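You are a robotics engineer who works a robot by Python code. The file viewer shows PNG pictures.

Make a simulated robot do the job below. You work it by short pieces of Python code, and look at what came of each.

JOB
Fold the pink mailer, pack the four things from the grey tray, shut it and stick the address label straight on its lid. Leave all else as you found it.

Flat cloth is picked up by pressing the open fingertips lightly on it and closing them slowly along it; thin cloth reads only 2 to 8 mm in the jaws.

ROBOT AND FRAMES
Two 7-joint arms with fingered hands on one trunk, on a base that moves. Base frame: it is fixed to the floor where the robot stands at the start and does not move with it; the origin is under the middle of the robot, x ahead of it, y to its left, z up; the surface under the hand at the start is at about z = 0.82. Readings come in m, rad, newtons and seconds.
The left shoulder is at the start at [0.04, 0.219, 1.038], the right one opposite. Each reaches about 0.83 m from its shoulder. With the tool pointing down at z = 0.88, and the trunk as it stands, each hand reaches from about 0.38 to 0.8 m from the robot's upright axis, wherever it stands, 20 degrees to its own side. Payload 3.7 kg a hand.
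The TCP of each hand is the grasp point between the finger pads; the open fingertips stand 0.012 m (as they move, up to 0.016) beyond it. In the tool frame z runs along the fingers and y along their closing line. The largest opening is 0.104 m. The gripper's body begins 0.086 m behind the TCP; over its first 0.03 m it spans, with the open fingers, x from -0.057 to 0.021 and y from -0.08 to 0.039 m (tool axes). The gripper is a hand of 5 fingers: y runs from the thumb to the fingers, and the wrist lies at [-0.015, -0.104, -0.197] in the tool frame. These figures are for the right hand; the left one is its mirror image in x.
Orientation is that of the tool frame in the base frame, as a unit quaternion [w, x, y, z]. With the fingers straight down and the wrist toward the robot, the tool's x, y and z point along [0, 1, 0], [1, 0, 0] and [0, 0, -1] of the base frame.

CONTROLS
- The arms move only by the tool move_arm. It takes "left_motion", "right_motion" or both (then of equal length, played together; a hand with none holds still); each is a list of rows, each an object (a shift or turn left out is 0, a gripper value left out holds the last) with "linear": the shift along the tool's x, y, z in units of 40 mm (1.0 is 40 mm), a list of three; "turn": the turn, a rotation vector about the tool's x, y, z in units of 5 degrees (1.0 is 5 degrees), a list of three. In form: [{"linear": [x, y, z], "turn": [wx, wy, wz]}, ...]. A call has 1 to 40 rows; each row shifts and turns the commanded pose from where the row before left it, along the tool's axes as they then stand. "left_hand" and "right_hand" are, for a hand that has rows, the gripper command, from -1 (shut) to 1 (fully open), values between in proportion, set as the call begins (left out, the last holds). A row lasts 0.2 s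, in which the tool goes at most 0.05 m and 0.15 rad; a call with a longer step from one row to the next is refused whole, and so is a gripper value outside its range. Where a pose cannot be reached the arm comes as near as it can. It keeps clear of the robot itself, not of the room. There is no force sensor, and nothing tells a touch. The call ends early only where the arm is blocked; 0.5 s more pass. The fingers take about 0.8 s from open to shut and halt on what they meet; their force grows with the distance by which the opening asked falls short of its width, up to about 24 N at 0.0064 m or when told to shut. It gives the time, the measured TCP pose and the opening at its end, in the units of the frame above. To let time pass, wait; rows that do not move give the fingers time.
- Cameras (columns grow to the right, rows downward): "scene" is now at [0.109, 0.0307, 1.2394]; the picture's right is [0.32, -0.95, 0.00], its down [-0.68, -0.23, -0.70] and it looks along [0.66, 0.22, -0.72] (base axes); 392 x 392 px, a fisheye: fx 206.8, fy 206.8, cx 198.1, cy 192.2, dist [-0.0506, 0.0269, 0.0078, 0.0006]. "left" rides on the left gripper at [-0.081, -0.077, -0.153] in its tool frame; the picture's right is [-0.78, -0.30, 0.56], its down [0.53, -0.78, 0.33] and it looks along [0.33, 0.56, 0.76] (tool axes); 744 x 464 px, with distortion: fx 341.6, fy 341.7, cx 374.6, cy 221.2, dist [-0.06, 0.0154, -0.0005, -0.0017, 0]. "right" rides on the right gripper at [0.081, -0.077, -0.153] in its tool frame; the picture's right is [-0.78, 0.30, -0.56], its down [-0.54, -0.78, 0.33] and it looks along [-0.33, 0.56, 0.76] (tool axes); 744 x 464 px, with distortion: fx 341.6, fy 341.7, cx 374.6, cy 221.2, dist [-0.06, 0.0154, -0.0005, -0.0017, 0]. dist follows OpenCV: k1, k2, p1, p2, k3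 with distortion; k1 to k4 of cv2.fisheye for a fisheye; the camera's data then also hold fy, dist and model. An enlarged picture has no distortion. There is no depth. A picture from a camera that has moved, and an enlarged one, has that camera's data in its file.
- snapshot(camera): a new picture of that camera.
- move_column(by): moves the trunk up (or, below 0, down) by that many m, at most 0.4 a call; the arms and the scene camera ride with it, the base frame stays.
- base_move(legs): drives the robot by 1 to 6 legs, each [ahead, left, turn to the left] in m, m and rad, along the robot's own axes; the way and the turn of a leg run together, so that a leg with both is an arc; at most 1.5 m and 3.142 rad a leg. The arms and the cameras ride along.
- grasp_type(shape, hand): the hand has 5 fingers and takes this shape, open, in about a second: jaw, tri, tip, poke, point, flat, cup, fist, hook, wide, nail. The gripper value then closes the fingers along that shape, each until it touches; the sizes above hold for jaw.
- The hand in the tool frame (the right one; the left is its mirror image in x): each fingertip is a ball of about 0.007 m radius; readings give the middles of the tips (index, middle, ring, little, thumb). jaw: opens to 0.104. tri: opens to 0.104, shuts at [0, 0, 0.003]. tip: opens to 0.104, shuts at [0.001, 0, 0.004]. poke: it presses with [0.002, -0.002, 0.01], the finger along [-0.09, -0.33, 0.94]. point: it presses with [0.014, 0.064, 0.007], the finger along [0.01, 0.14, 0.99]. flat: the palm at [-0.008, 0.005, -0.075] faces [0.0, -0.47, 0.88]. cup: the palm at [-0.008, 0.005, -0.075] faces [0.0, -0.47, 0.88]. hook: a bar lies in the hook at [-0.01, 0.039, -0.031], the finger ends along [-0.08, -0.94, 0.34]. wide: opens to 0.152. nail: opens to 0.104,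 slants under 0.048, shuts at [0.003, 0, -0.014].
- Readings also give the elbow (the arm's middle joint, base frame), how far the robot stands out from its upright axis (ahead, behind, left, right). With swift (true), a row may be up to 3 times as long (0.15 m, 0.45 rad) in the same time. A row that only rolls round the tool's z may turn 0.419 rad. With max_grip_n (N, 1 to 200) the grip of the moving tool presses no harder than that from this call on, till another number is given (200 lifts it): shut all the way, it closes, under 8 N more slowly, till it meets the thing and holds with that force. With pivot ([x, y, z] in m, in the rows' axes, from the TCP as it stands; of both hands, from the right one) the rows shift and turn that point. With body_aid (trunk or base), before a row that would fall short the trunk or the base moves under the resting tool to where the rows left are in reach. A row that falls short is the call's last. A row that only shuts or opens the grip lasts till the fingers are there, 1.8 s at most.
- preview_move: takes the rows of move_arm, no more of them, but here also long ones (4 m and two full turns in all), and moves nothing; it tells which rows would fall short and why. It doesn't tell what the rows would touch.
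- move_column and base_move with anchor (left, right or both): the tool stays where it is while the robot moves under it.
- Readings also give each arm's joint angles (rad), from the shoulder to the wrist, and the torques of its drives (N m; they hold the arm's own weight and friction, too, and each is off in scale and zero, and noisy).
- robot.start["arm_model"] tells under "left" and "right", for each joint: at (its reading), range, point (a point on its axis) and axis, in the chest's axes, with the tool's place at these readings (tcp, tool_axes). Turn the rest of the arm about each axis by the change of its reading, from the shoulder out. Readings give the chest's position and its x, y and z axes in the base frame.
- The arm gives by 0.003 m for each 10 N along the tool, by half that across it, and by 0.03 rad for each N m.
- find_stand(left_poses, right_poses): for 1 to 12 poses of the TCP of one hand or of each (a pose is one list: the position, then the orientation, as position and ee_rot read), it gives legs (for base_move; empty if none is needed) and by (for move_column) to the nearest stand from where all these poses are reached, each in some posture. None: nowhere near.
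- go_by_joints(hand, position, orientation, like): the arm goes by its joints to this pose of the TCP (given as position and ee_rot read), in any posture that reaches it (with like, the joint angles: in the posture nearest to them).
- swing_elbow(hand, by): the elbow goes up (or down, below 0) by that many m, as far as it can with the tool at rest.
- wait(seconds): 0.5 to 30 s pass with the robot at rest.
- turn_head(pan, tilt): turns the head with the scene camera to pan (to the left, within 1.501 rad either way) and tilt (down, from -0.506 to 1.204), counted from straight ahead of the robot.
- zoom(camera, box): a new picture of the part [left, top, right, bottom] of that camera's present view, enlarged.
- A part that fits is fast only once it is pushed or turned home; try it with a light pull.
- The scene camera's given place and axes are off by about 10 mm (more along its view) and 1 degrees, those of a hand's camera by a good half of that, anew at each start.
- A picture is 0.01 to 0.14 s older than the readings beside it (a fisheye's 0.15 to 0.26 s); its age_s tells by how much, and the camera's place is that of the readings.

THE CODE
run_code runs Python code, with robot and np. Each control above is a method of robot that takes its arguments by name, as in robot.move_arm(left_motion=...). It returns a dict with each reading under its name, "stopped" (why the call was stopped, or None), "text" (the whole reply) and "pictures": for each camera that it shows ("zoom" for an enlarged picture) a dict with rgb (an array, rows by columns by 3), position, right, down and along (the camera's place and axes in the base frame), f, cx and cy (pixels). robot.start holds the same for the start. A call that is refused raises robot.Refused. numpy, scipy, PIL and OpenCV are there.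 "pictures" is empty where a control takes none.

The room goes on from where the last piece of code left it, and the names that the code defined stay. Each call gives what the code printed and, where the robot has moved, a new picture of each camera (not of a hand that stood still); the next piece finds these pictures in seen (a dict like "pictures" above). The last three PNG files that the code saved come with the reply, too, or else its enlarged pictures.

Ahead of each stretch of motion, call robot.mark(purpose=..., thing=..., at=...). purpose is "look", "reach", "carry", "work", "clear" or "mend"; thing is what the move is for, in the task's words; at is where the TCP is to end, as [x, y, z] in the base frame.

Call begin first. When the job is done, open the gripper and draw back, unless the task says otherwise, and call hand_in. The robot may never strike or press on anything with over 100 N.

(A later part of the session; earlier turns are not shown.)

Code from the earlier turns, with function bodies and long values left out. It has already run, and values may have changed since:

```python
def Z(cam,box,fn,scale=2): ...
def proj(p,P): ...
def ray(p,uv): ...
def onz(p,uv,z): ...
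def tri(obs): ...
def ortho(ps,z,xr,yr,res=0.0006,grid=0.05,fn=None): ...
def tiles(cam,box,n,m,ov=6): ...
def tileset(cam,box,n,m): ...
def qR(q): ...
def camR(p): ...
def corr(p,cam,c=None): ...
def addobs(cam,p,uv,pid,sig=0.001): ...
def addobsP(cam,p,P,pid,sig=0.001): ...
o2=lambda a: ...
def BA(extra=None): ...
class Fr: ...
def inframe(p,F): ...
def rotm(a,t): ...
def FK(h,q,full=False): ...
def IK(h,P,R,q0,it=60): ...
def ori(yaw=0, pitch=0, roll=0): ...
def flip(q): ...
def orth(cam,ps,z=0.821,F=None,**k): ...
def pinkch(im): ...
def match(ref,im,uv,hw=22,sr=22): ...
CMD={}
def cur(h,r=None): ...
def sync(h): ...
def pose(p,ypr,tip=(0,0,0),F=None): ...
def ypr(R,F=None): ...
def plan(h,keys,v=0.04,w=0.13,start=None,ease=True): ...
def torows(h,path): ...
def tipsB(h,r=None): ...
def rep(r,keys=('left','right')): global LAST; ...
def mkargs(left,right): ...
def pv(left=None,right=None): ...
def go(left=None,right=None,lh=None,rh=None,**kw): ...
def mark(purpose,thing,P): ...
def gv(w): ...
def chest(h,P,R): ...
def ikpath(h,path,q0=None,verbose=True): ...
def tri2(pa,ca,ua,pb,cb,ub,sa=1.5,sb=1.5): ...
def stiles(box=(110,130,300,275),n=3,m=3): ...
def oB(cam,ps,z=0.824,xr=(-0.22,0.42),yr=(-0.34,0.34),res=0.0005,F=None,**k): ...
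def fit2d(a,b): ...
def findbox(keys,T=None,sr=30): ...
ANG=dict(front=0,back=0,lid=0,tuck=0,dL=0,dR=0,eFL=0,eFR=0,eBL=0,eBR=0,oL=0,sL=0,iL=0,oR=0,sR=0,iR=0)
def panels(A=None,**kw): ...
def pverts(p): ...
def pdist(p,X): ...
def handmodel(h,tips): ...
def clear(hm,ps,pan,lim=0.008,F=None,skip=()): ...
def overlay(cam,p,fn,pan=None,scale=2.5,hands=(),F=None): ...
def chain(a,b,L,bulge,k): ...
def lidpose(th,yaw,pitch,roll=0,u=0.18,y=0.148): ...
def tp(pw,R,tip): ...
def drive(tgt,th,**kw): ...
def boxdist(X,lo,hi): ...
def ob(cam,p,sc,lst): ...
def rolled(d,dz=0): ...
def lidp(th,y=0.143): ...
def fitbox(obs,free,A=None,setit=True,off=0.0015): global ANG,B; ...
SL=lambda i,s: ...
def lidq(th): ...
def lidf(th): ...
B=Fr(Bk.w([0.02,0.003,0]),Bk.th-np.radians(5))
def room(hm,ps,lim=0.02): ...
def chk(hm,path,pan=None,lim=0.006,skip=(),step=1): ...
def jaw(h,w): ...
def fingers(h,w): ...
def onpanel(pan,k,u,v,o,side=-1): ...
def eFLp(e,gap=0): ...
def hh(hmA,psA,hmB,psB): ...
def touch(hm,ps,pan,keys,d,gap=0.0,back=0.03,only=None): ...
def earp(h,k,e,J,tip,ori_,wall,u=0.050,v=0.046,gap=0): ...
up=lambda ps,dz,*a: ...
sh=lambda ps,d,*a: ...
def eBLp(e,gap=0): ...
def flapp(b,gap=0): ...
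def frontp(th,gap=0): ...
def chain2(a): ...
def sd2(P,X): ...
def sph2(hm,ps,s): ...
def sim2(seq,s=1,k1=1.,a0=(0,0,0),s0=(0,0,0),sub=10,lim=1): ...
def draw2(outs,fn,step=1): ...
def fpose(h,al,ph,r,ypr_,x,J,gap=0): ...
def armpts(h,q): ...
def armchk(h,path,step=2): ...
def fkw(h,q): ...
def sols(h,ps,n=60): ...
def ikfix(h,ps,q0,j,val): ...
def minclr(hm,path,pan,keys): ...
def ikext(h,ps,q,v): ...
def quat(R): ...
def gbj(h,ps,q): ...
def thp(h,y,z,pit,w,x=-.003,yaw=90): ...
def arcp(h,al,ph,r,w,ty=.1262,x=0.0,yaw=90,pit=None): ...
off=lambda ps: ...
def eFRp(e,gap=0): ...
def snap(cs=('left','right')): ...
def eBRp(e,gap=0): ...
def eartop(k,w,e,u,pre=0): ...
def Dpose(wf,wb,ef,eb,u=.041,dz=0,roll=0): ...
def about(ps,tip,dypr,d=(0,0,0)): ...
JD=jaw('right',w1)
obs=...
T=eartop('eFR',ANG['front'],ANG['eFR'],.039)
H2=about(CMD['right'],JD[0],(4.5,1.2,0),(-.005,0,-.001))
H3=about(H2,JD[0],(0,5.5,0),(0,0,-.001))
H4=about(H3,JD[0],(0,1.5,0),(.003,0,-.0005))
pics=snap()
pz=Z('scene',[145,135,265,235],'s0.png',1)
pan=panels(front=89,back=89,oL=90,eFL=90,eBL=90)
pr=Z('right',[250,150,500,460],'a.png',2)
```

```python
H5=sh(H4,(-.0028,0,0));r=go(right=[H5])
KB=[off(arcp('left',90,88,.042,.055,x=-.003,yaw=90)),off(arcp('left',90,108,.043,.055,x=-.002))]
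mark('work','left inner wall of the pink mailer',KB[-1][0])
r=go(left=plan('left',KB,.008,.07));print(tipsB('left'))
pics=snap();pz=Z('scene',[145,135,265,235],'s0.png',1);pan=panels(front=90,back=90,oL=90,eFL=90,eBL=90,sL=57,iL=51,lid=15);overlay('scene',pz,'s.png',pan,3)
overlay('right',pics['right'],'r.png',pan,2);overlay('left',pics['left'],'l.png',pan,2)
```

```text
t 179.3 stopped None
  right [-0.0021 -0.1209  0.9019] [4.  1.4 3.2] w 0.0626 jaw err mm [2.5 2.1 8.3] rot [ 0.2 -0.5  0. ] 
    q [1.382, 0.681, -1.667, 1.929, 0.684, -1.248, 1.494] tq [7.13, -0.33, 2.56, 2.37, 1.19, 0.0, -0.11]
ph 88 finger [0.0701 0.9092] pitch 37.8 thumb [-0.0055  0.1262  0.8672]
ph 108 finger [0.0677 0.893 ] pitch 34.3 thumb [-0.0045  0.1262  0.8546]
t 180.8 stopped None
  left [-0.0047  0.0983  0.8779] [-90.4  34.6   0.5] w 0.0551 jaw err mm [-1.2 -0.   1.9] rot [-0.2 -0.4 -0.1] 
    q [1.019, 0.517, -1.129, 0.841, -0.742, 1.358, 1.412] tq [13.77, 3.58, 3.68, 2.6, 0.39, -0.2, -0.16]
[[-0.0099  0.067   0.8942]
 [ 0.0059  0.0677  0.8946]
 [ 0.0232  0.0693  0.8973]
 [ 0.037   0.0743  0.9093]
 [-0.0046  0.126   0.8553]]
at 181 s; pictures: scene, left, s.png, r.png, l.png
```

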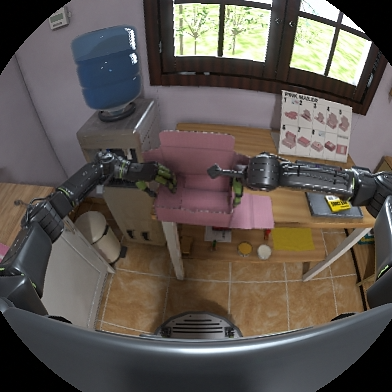

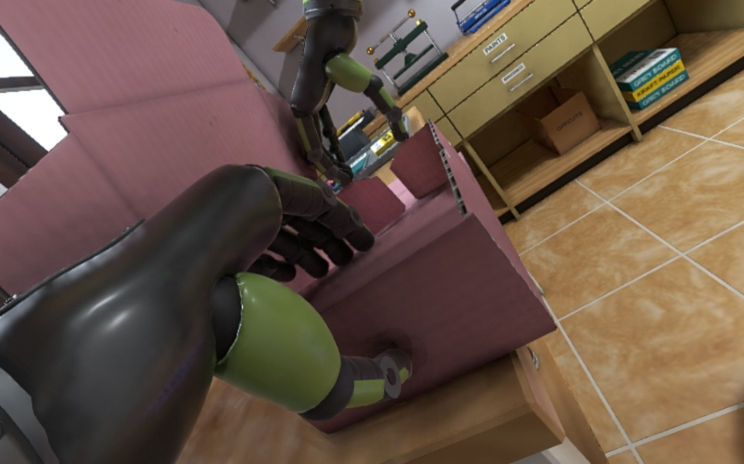

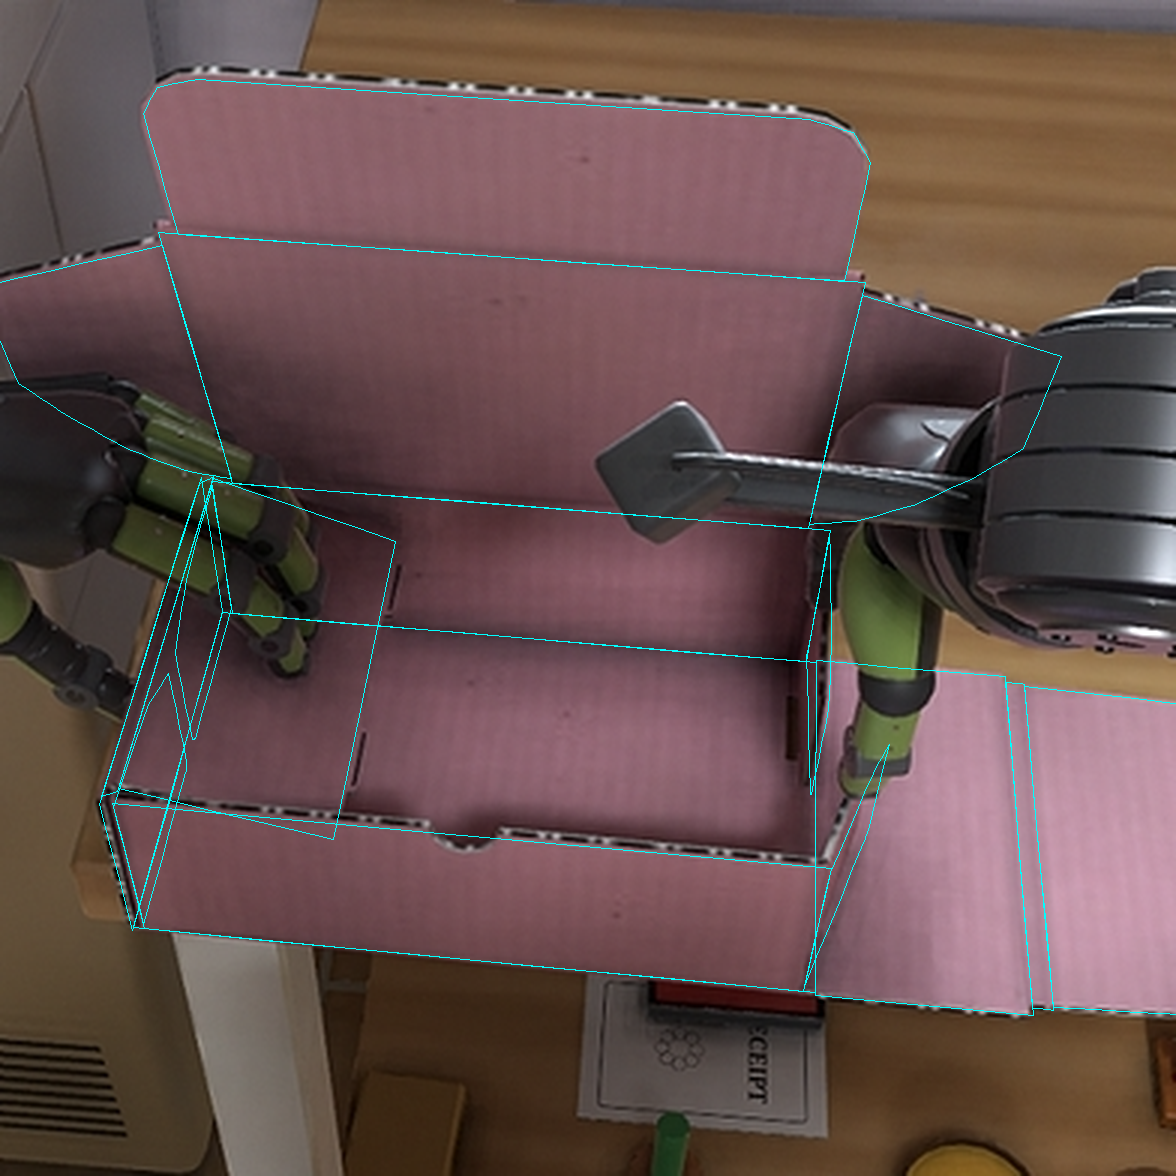

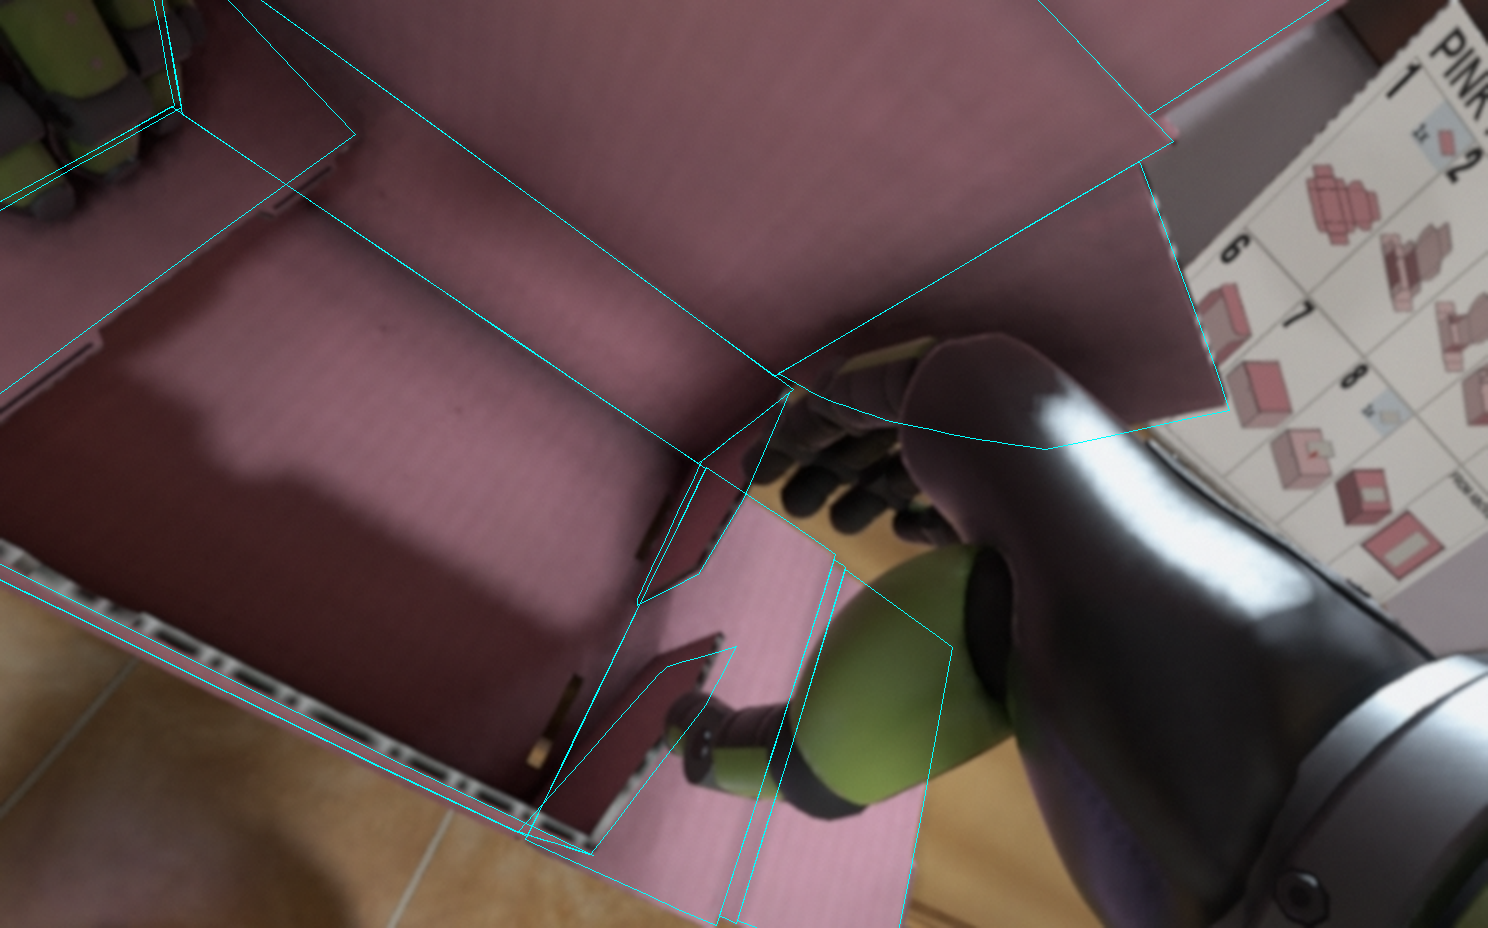

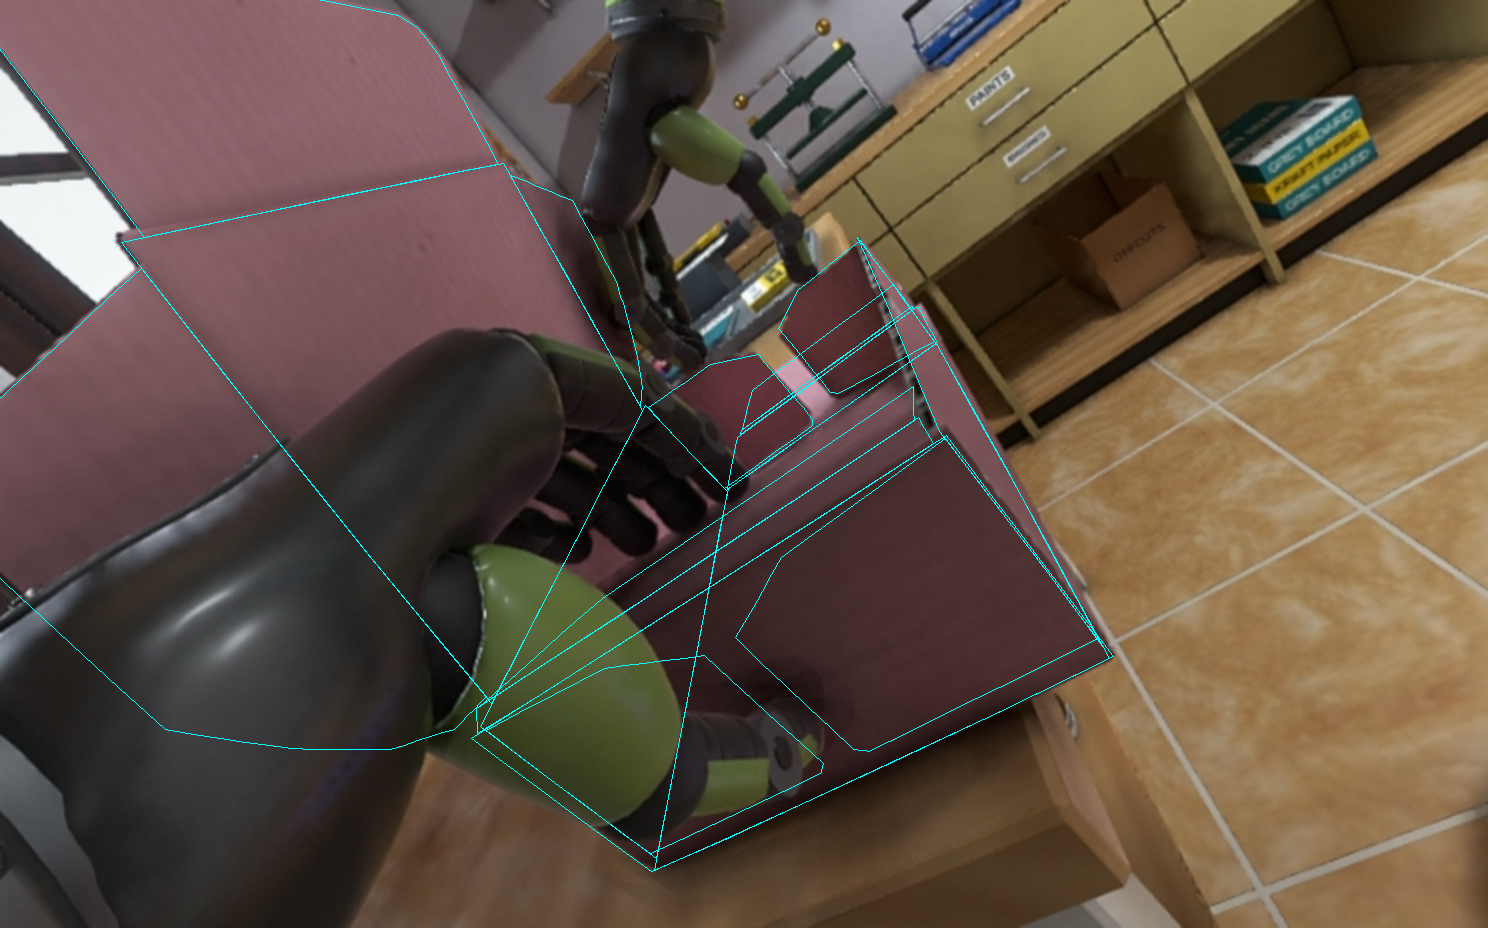

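```python
r=go(left=plan('left',[off(arcp('left',90,126,.046,.055,ty=.131,x=-.002))],.008,.08),max_grip_n=10)
for ph,rr,w,ty in((143,.048,.042,.130),(157,.049,.030,.129)):
    r=go(left=plan('left',[off(arcp('left',90,ph,rr,w,ty=ty,x=-.002))],.008,.1),lh=gv(w));print(tipsB('left')[[0,1,4]])
pics=snap();pz=Z('scene',[145,135,265,235],'s0.png',1);pan=panels(front=90,back=90,oL=90,eFL=90,eBL=90,sL=82,iL=75,lid=15);overlay('scene',pz,'s.png',pan,3)
overlay('right',pics['right'],'r.png',pan,2);overlay('left',pics['left'],'l.png',pan,2)
```

```text
ph 126 finger [0.0686 0.8771] pitch 28.0 thumb [-0.0045  0.131   0.8453]
t 181.6 stopped None
  left [-0.0029  0.1014  0.8631] [-89.9  28.4   0.5] w 0.0548 jaw err mm [ 0.6  0.6 -0.4] rot [-0.4 -0.4  0.3] 
    q [1.04, 0.532, -1.178, 0.892, -0.813, 1.293, 1.461] tq [13.96, 4.22, 4.46, 2.59, 0.4, -0.07, -0.11]
ph 143 finger [0.0749 0.863 ] pitch 16.1 thumb [-0.0045  0.13    0.8484]
t 182.9 stopped None
  left [-0.0049  0.1056  0.8583] [-89.7  16.1   0.2] w 0.0361 jaw err mm [-1.4  3.  -0. ] rot [-0.  -0.2  0.3] 
    q [1.119, 0.562, -1.29, 1.026, -0.97, 1.197, 1.632] tq [14.82, 2.16, 5.42, 2.54, 0.92, -0.04, -0.1]
[[-0.0112  0.0798  0.8618]
 [ 0.0049  0.079   0.8624]
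 [-0.005   0.126   0.8508]]
ph 157 finger [0.0835 0.8537] pitch 2 thumb [-0.0045  0.1285  0.8532]
t 184.2 stopped None
  left [-0.0046  0.1066  0.8562] [-89.7   2.2   0.6] w 0.0279 jaw err mm [-1.1  1.5  0.1] rot [-0.2 -0.6  0.3] 
    q [1.227, 0.553, -1.428, 1.14, -1.162, 1.14, 1.848] tq [15.06, 1.78, 6.37, 2.34, 0.78, -0.45, -0.1]
[[-0.0097  0.085   0.8527]
 [ 0.0067  0.0848  0.8537]
 [-0.0051  0.1234  0.8535]]
at 184 s; pictures: scene, left, s.png, r.png, l.png
```

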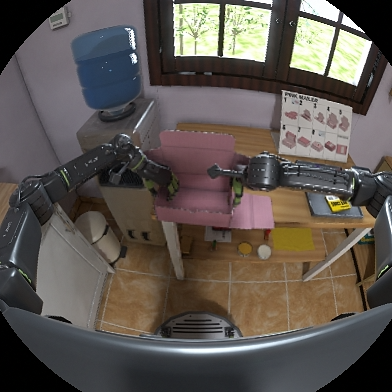

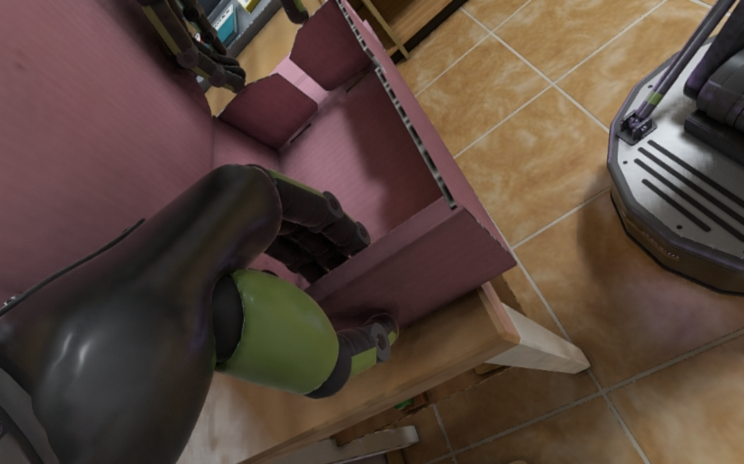

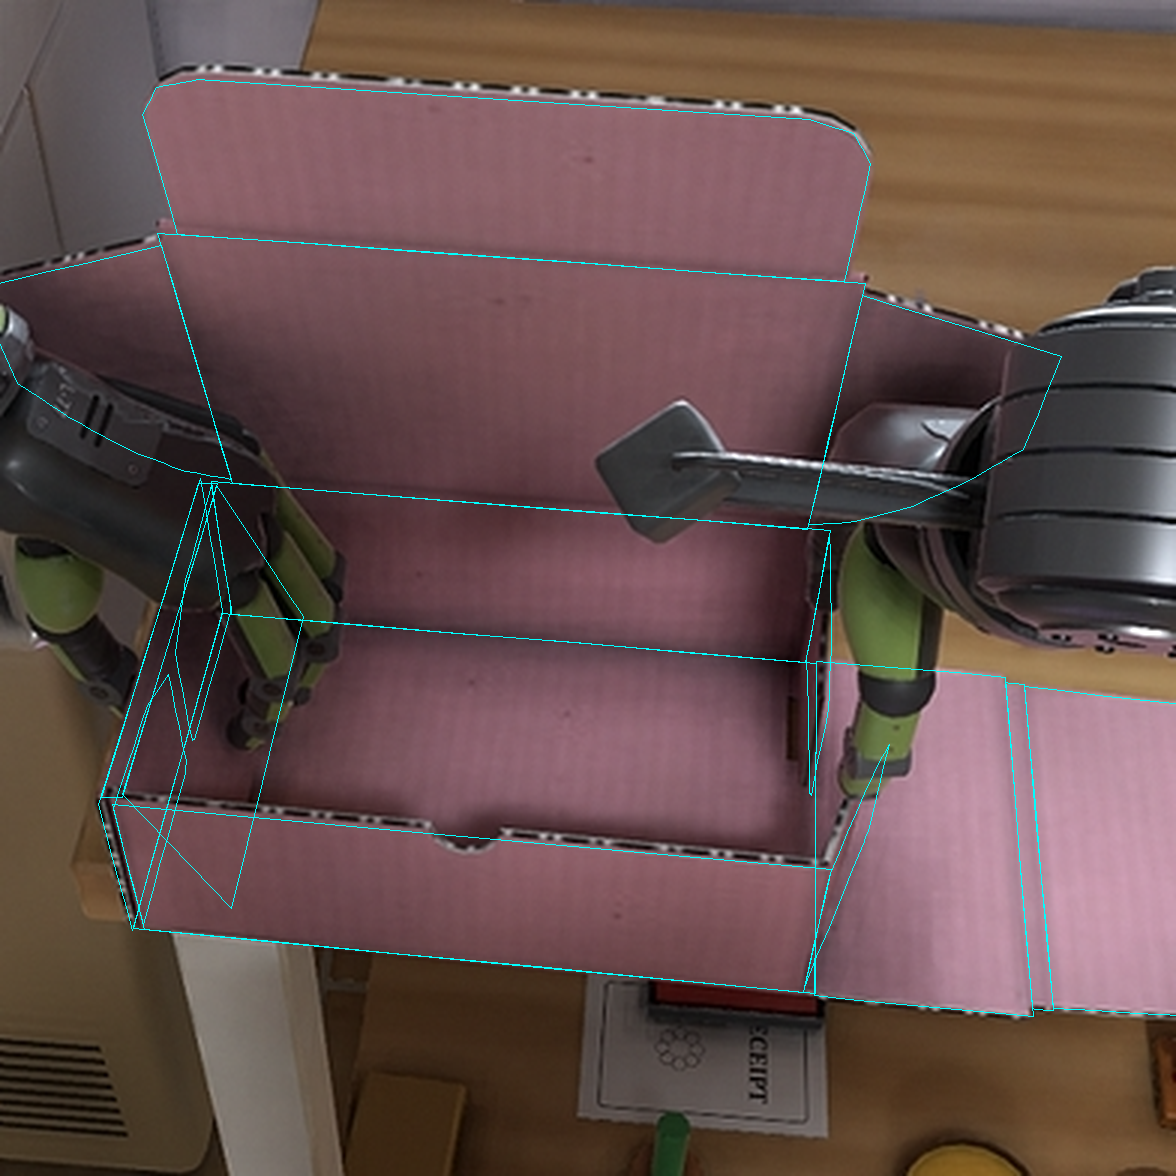

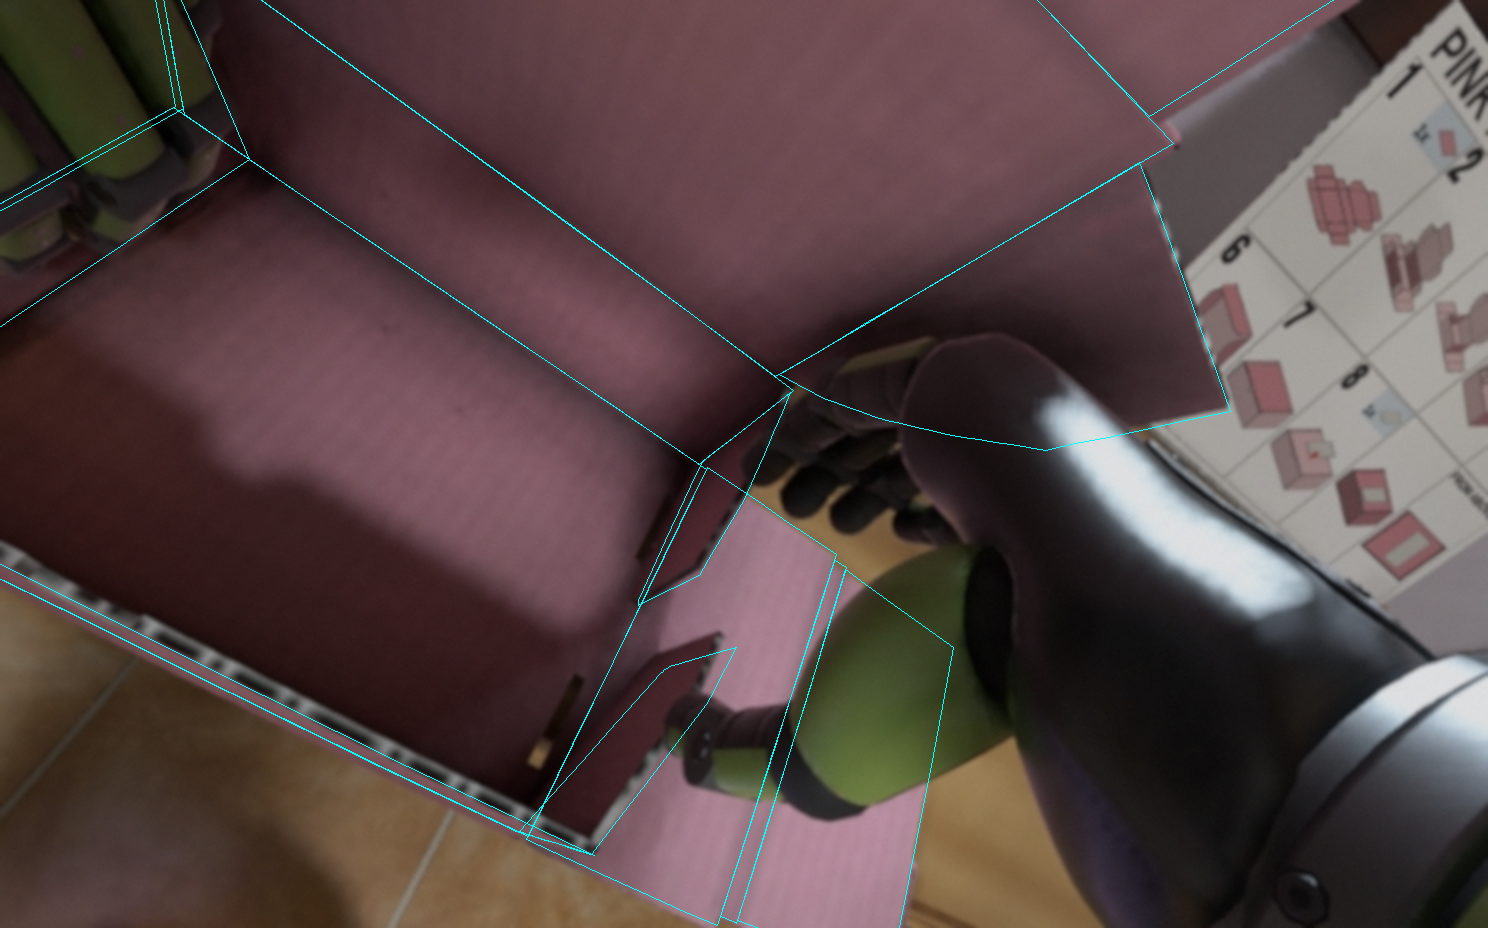

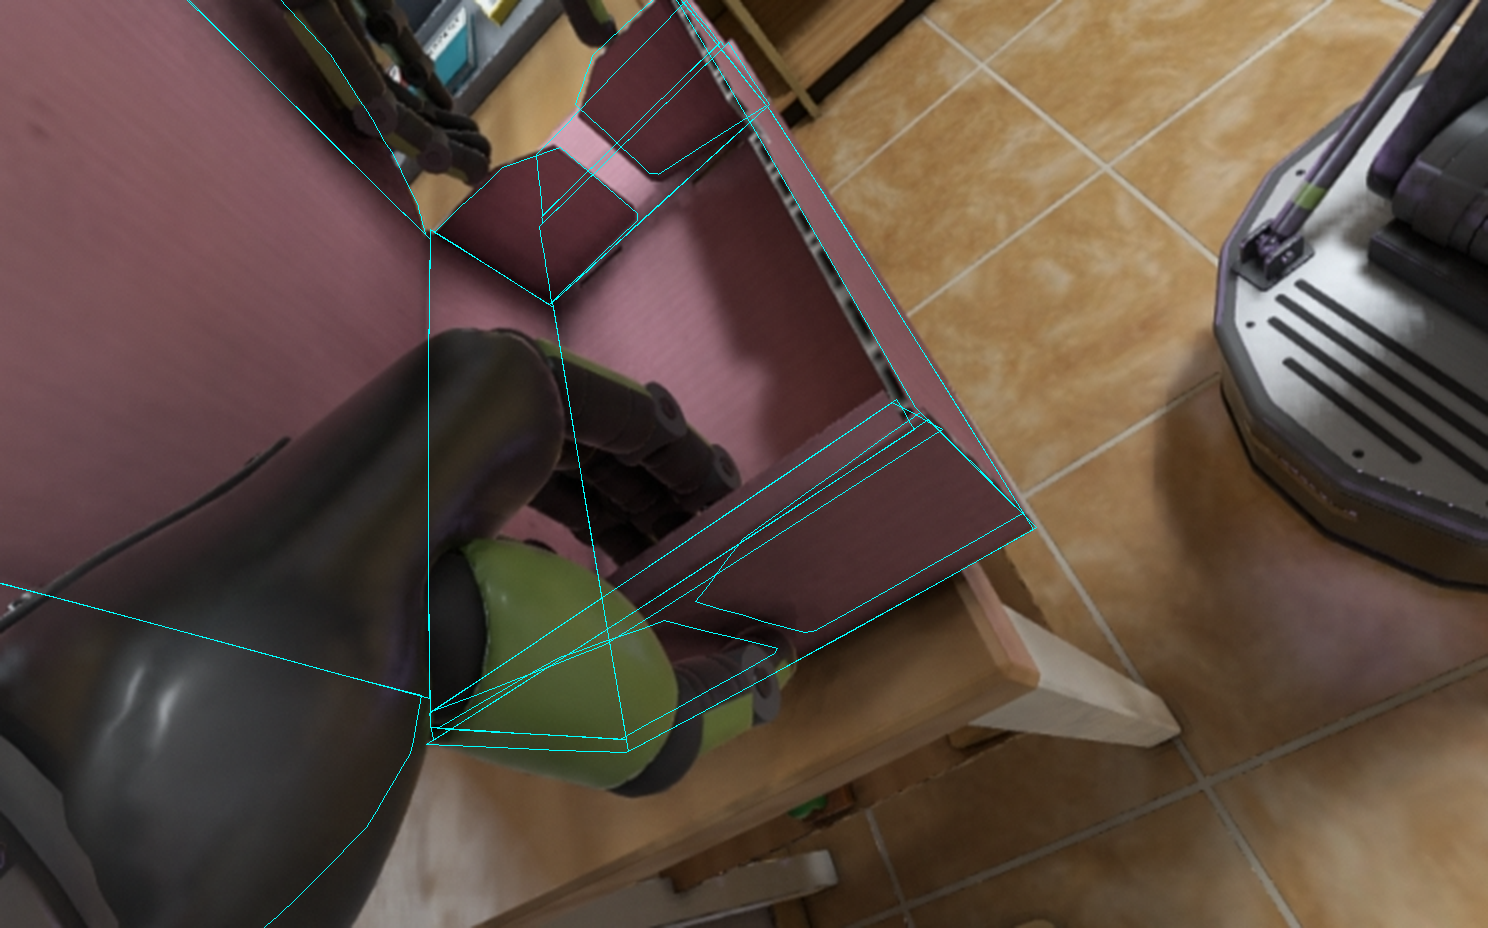

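```python
P5=pose((-.0035,.1125,.851),(-90,2,0))
r=go(left=plan('left',[P5],.004),lh=gv(.004),max_grip_n=12);print(tipsB('left')[[0,1,2,4]]);print(r['text'][:300])
pics=snap();pan=panels(front=90,back=90,oL=90,eFL=90,eBL=90,sL=90,iL=90,lid=15)
pz=Z('scene',[145,165,195,225],'s.png',2);pr=Z('right',[0,0,200,200],'r.png',2);pl=Z('left',[300,130,560,330],'l.png',2)
```

```text
t 185.7 stopped None
  left [-0.0029  0.1153  0.8525] [-89.7   2.2   0.5] w 0.0185 jaw err mm [0.6 2.8 1.5] rot [-0.2 -0.5  0.3] 
    q [1.22, 0.557, -1.422, 1.117, -1.157, 1.148, 1.824] tq [14.07, 0.21, 5.92, 2.8, 0.98, -0.7, -0.14]
[[-0.0089  0.1028  0.85  ]
 [ 0.0085  0.1024  0.8512]
 [ 0.0247  0.093   0.8549]
 [-0.0043  0.1229  0.852 ]]
time_s: 185.7
left_position: [0.1914, 0.6492, 0.8525]
left_ee_rot: [0.018, 0.988, 0.154, 0.007]
left_grip_width: 0.0185
left_shape: jaw
left_fingertips: [[-0.0061, 0.0124, 0.0029], [0.0113, 0.013, 0.0019], [0.0275, 0.0226, -0.0013], [0.0431, 0.0146, -0.0136], [-0.0013, -0.0076, 0.0002]]
left_joint a
at 186 s; pictures: scene, left, s.png, r.png, l.png
```

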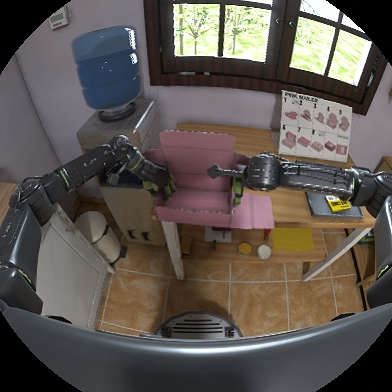

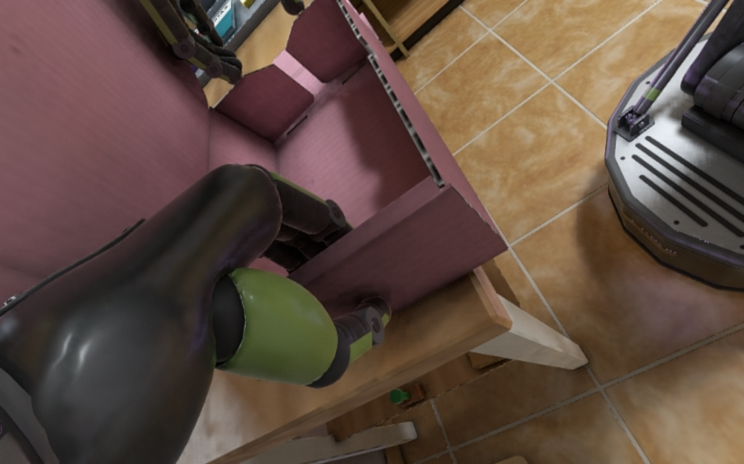

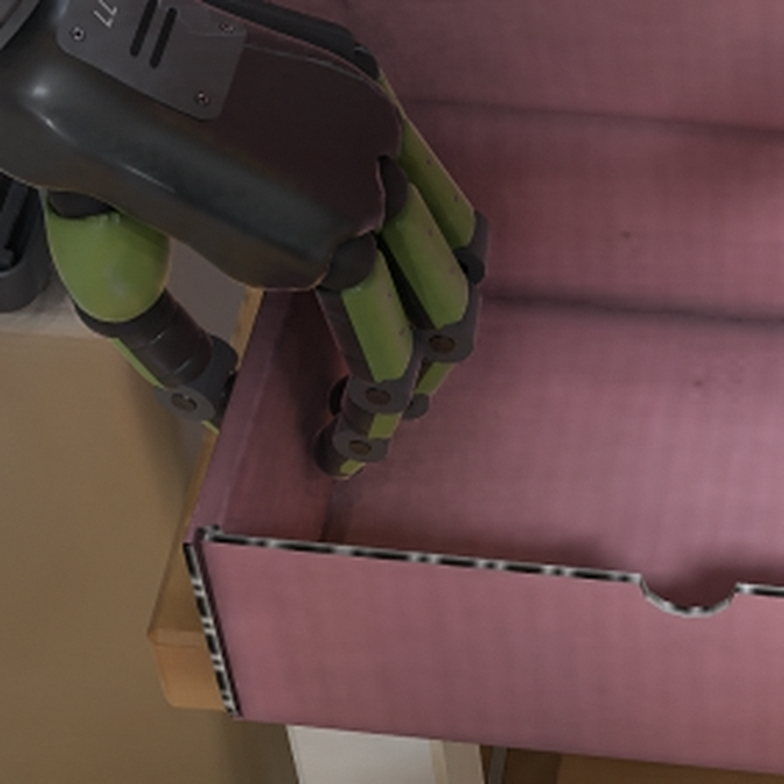

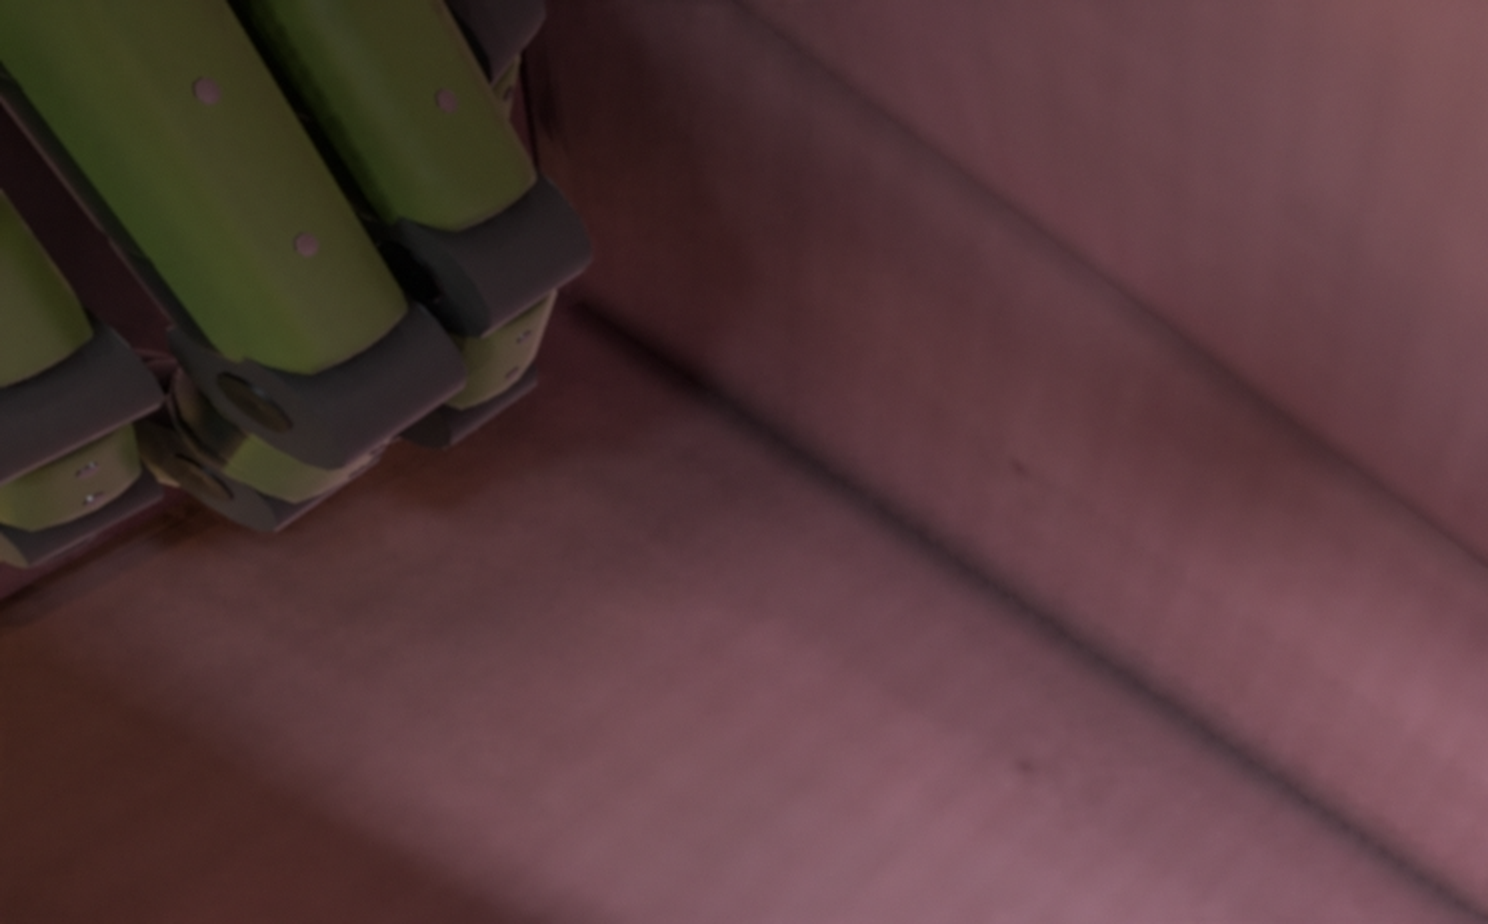

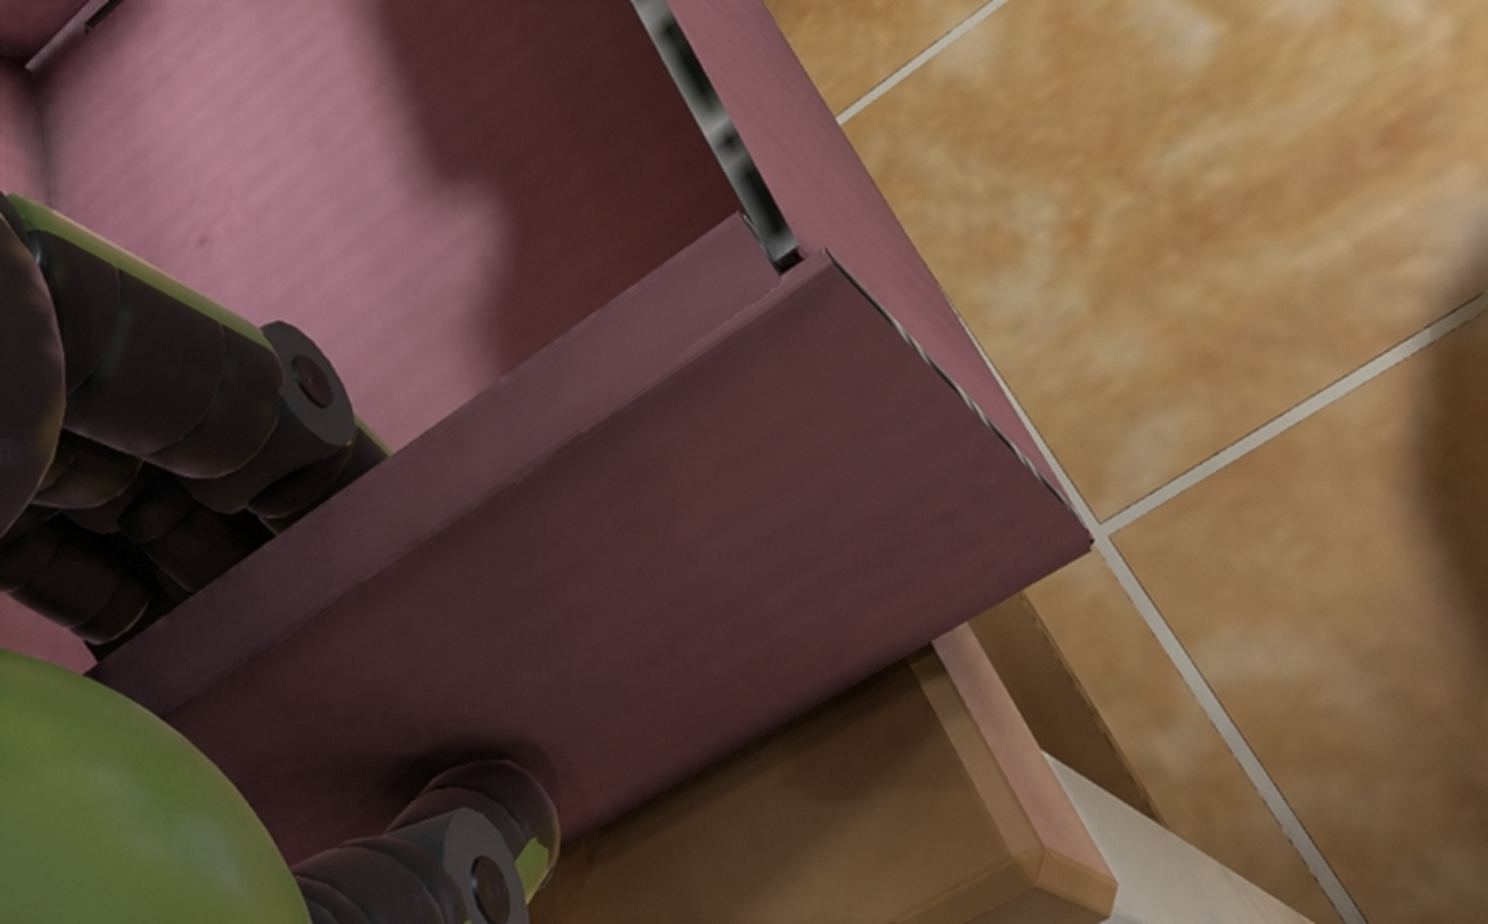

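```python
print(r['text'])
r=go(left=[up(P5,-.003),up(P5,-.006)]);print(tipsB('left')[[0,1,2,4]]);print([k for k in r])
```

```text
time_s: 185.7
left_position: [0.1914, 0.6492, 0.8525]
left_ee_rot: [0.018, 0.988, 0.154, 0.007]
left_grip_width: 0.0185
left_shape: jaw
left_fingertips: [[-0.0061, 0.0124, 0.0029], [0.0113, 0.013, 0.0019], [0.0275, 0.0226, -0.0013], [0.0431, 0.0146, -0.0136], [-0.0013, -0.0076, 0.0002]]
left_joint angles: [1.22, 0.557, -1.422, 1.117, -1.157, 1.148, 1.824]
left_joint torques: [14.07, 0.21, 5.92, 2.8, 0.98, -0.7, -0.14]
left_elbow: [-0.1191, 0.7811, 1.0968]
right_position: [0.2625, 0.4229, 0.9015]
right_ee_rot: [-0.018, 0.564, 0.825, 0.025]
right_grip_width: 0.0616
right_shape: jaw
right_fingertips: [[0.0055, 0.0403, 0.0041], [-0.0109, 0.0388, 0.0041], [-0.0266, 0.0405, 0.0001], [-0.0422, 0.0412, -0.0122], [0.0001, -0.037, 0.0029]]
right_joint angles: [1.384, 0.679, -1.665, 1.929, 0.691, -1.248, 1.492]
right_joint torques: [7.59, -0.95, 2.8, 1.69, 0.76, 0.14, -0.05]
right_elbow: [0.179, 0.0684, 1.1433]
left joints allow a turn about the tool's z of: [0.873, -0.698]
trunk travel left (down, up): [-0.432, 0.04]
robot x, y, heading: [-0.2497, 0.324, 0.409]
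stands out: [0.608, 0.322, 0.441, 0.466]
chest position: [-0.2474, 0.3233, 1.1933]
chest axes: [[0.9165, 0.4001, -0.0016], [-0.4001, 0.9165, -0.0007], [0.0012, 0.0013, 1.0]]
head pan, tilt: [0.0, 0.848]
t 186.7 stopped None
  left [-0.0041  0.1161  0.8505] [-89.6   2.2   0.6] w 0.0153 jaw err mm [-0.6  3.6  5.5] rot [-0.2 -0.6  0.5] 
    q [1.216, 0.557, -1.422, 1.115, -1.157, 1.145, 1.82] tq [10.52, -0.11, 3.04, 2.21, 0.33, -0.23, -0.12]
[[-0.0102  0.1039  0.8474]
 [ 0.0067  0.1027  0.8492]
 [ 0.0236  0.0942  0.853 ]
 [-0.0042  0.1242  0.8492]]
['stopped', 'text', 'time_s', 'left_position', 'left_ee_rot', 'left_grip_width', 'left_shape', 'left_fingertips', 'left_joint angles', 'left_joint torques', 'left_elbow', 'right_position', 'right_ee_rot', 'right_grip_width', 'right_shape', 'right_fingertips', 'right_joint angles', 'right_joint torques', 'right_elbow', "left joints allow a turn about the tool's z of", 'trunk travel left (down, up)', 'robot x, y, heading', 'stands out', 'chest position', 'chest axes', 'head pan, tilt', 'pictures']
at 187 s; pictures: scene
```

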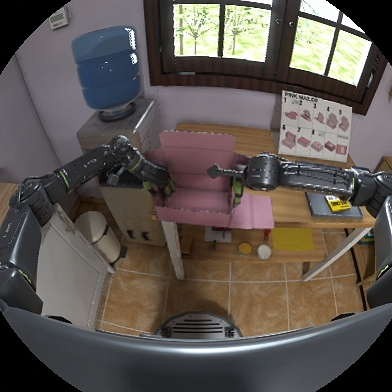

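```python
r=go(left=[sh(P5,(0,-.002,0)),sh(P5,(0,-.004,.002))],lh=gv(.032));print(tipsB('left')[[0,1,2,4]])
pz=Z('scene',[145,165,195,225],'s.png',2);pl=Z('left',[300,130,560,330],'l.png',2);pr=Z('right',[0,0,200,200],'r.png',1)
```

```text
t 188.3 stopped None
  left [-0.006   0.1104  0.8527] [-89.7   1.8   0.3] w 0.0342 jaw err mm [-2.5  1.9 -0.3] rot [ 0.2 -0.3  0.3] 
    q [1.223, 0.555, -1.428, 1.133, -1.162, 1.145, 1.843] tq [15.27, 3.21, 5.88, 1.59, 0.36, -0.16, -0.14]
[[-0.0112  0.0865  0.8491]
 [ 0.0056  0.0854  0.8497]
 [ 0.0221  0.0866  0.8545]
 [-0.0058  0.1342  0.8489]]
at 188 s; pictures: scene, left, s.png, l.png, r.png
```

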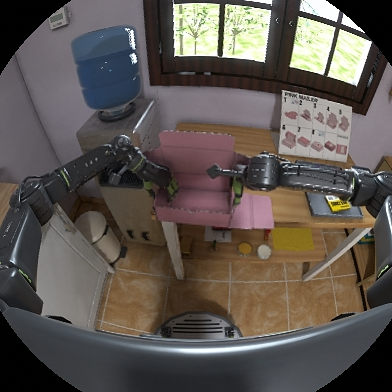

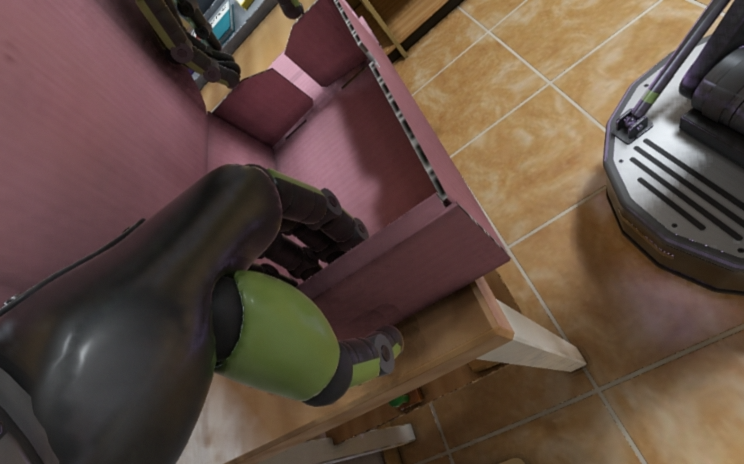

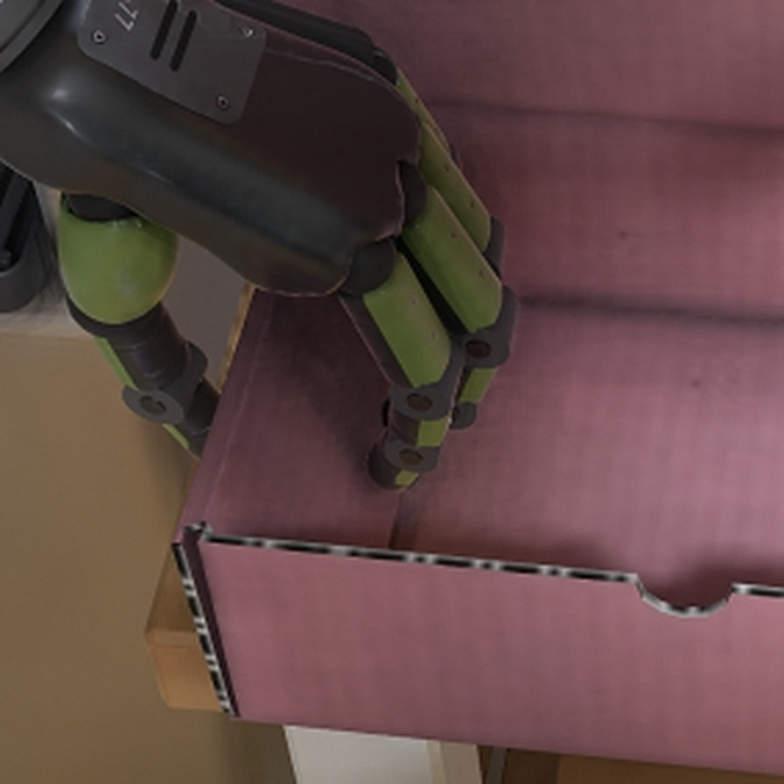

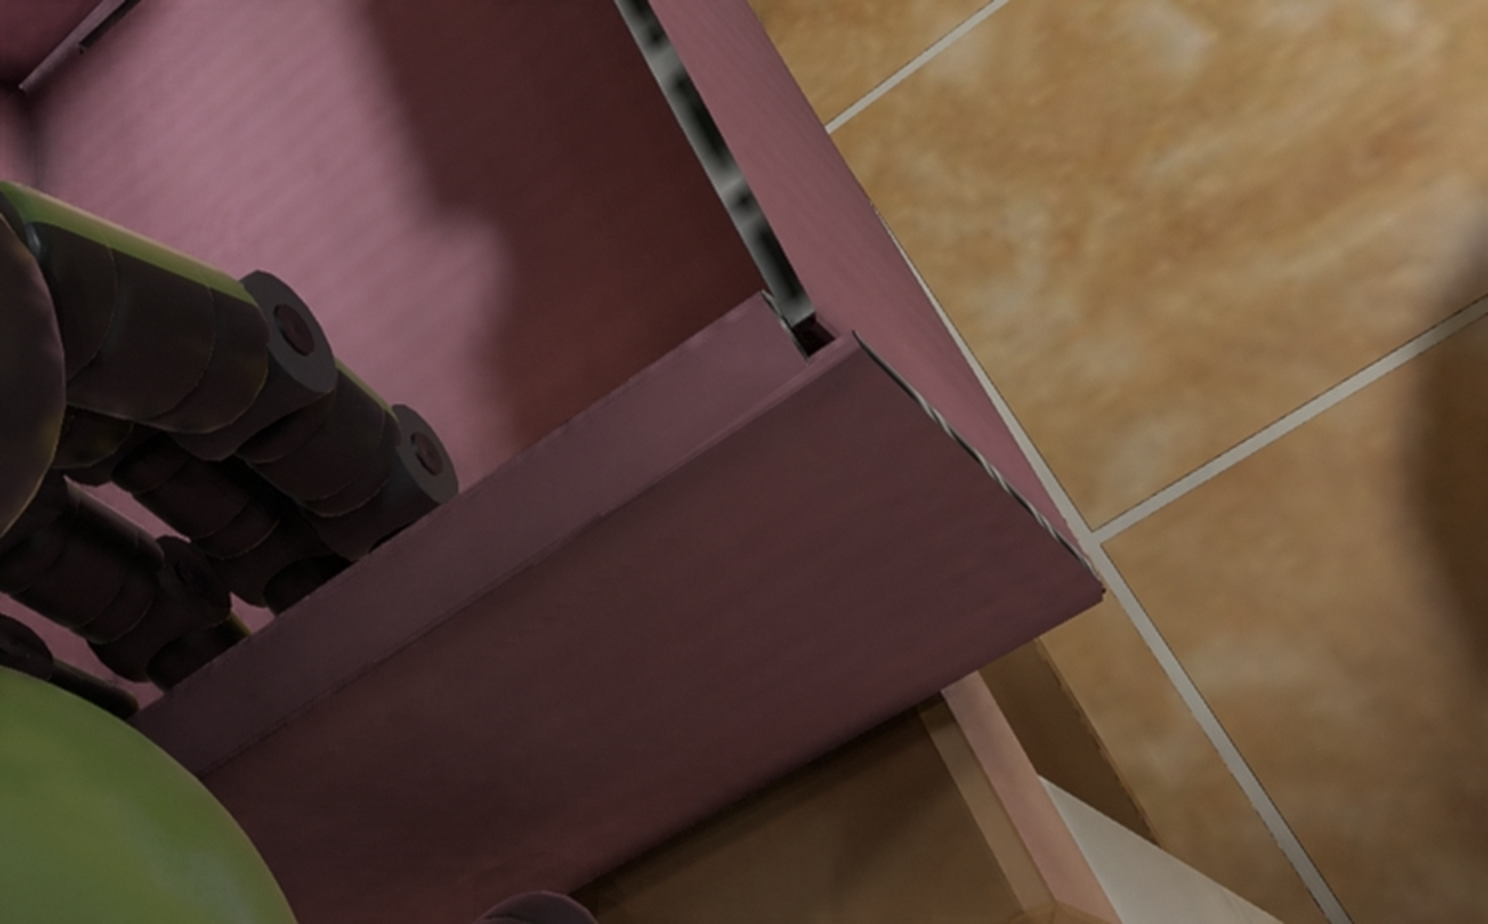

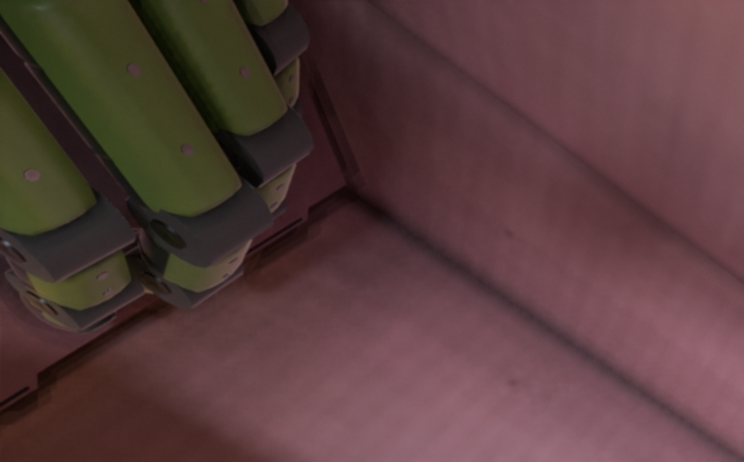

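```python
Z('scene',[258,198,282,222],'a.png',2);Z('right',[0,20,130,120],'b.png',2);Z('left',[410,170,490,230],'c.png',2)
```

```text
at 188 s; pictures: a.png, b.png, c.png
```

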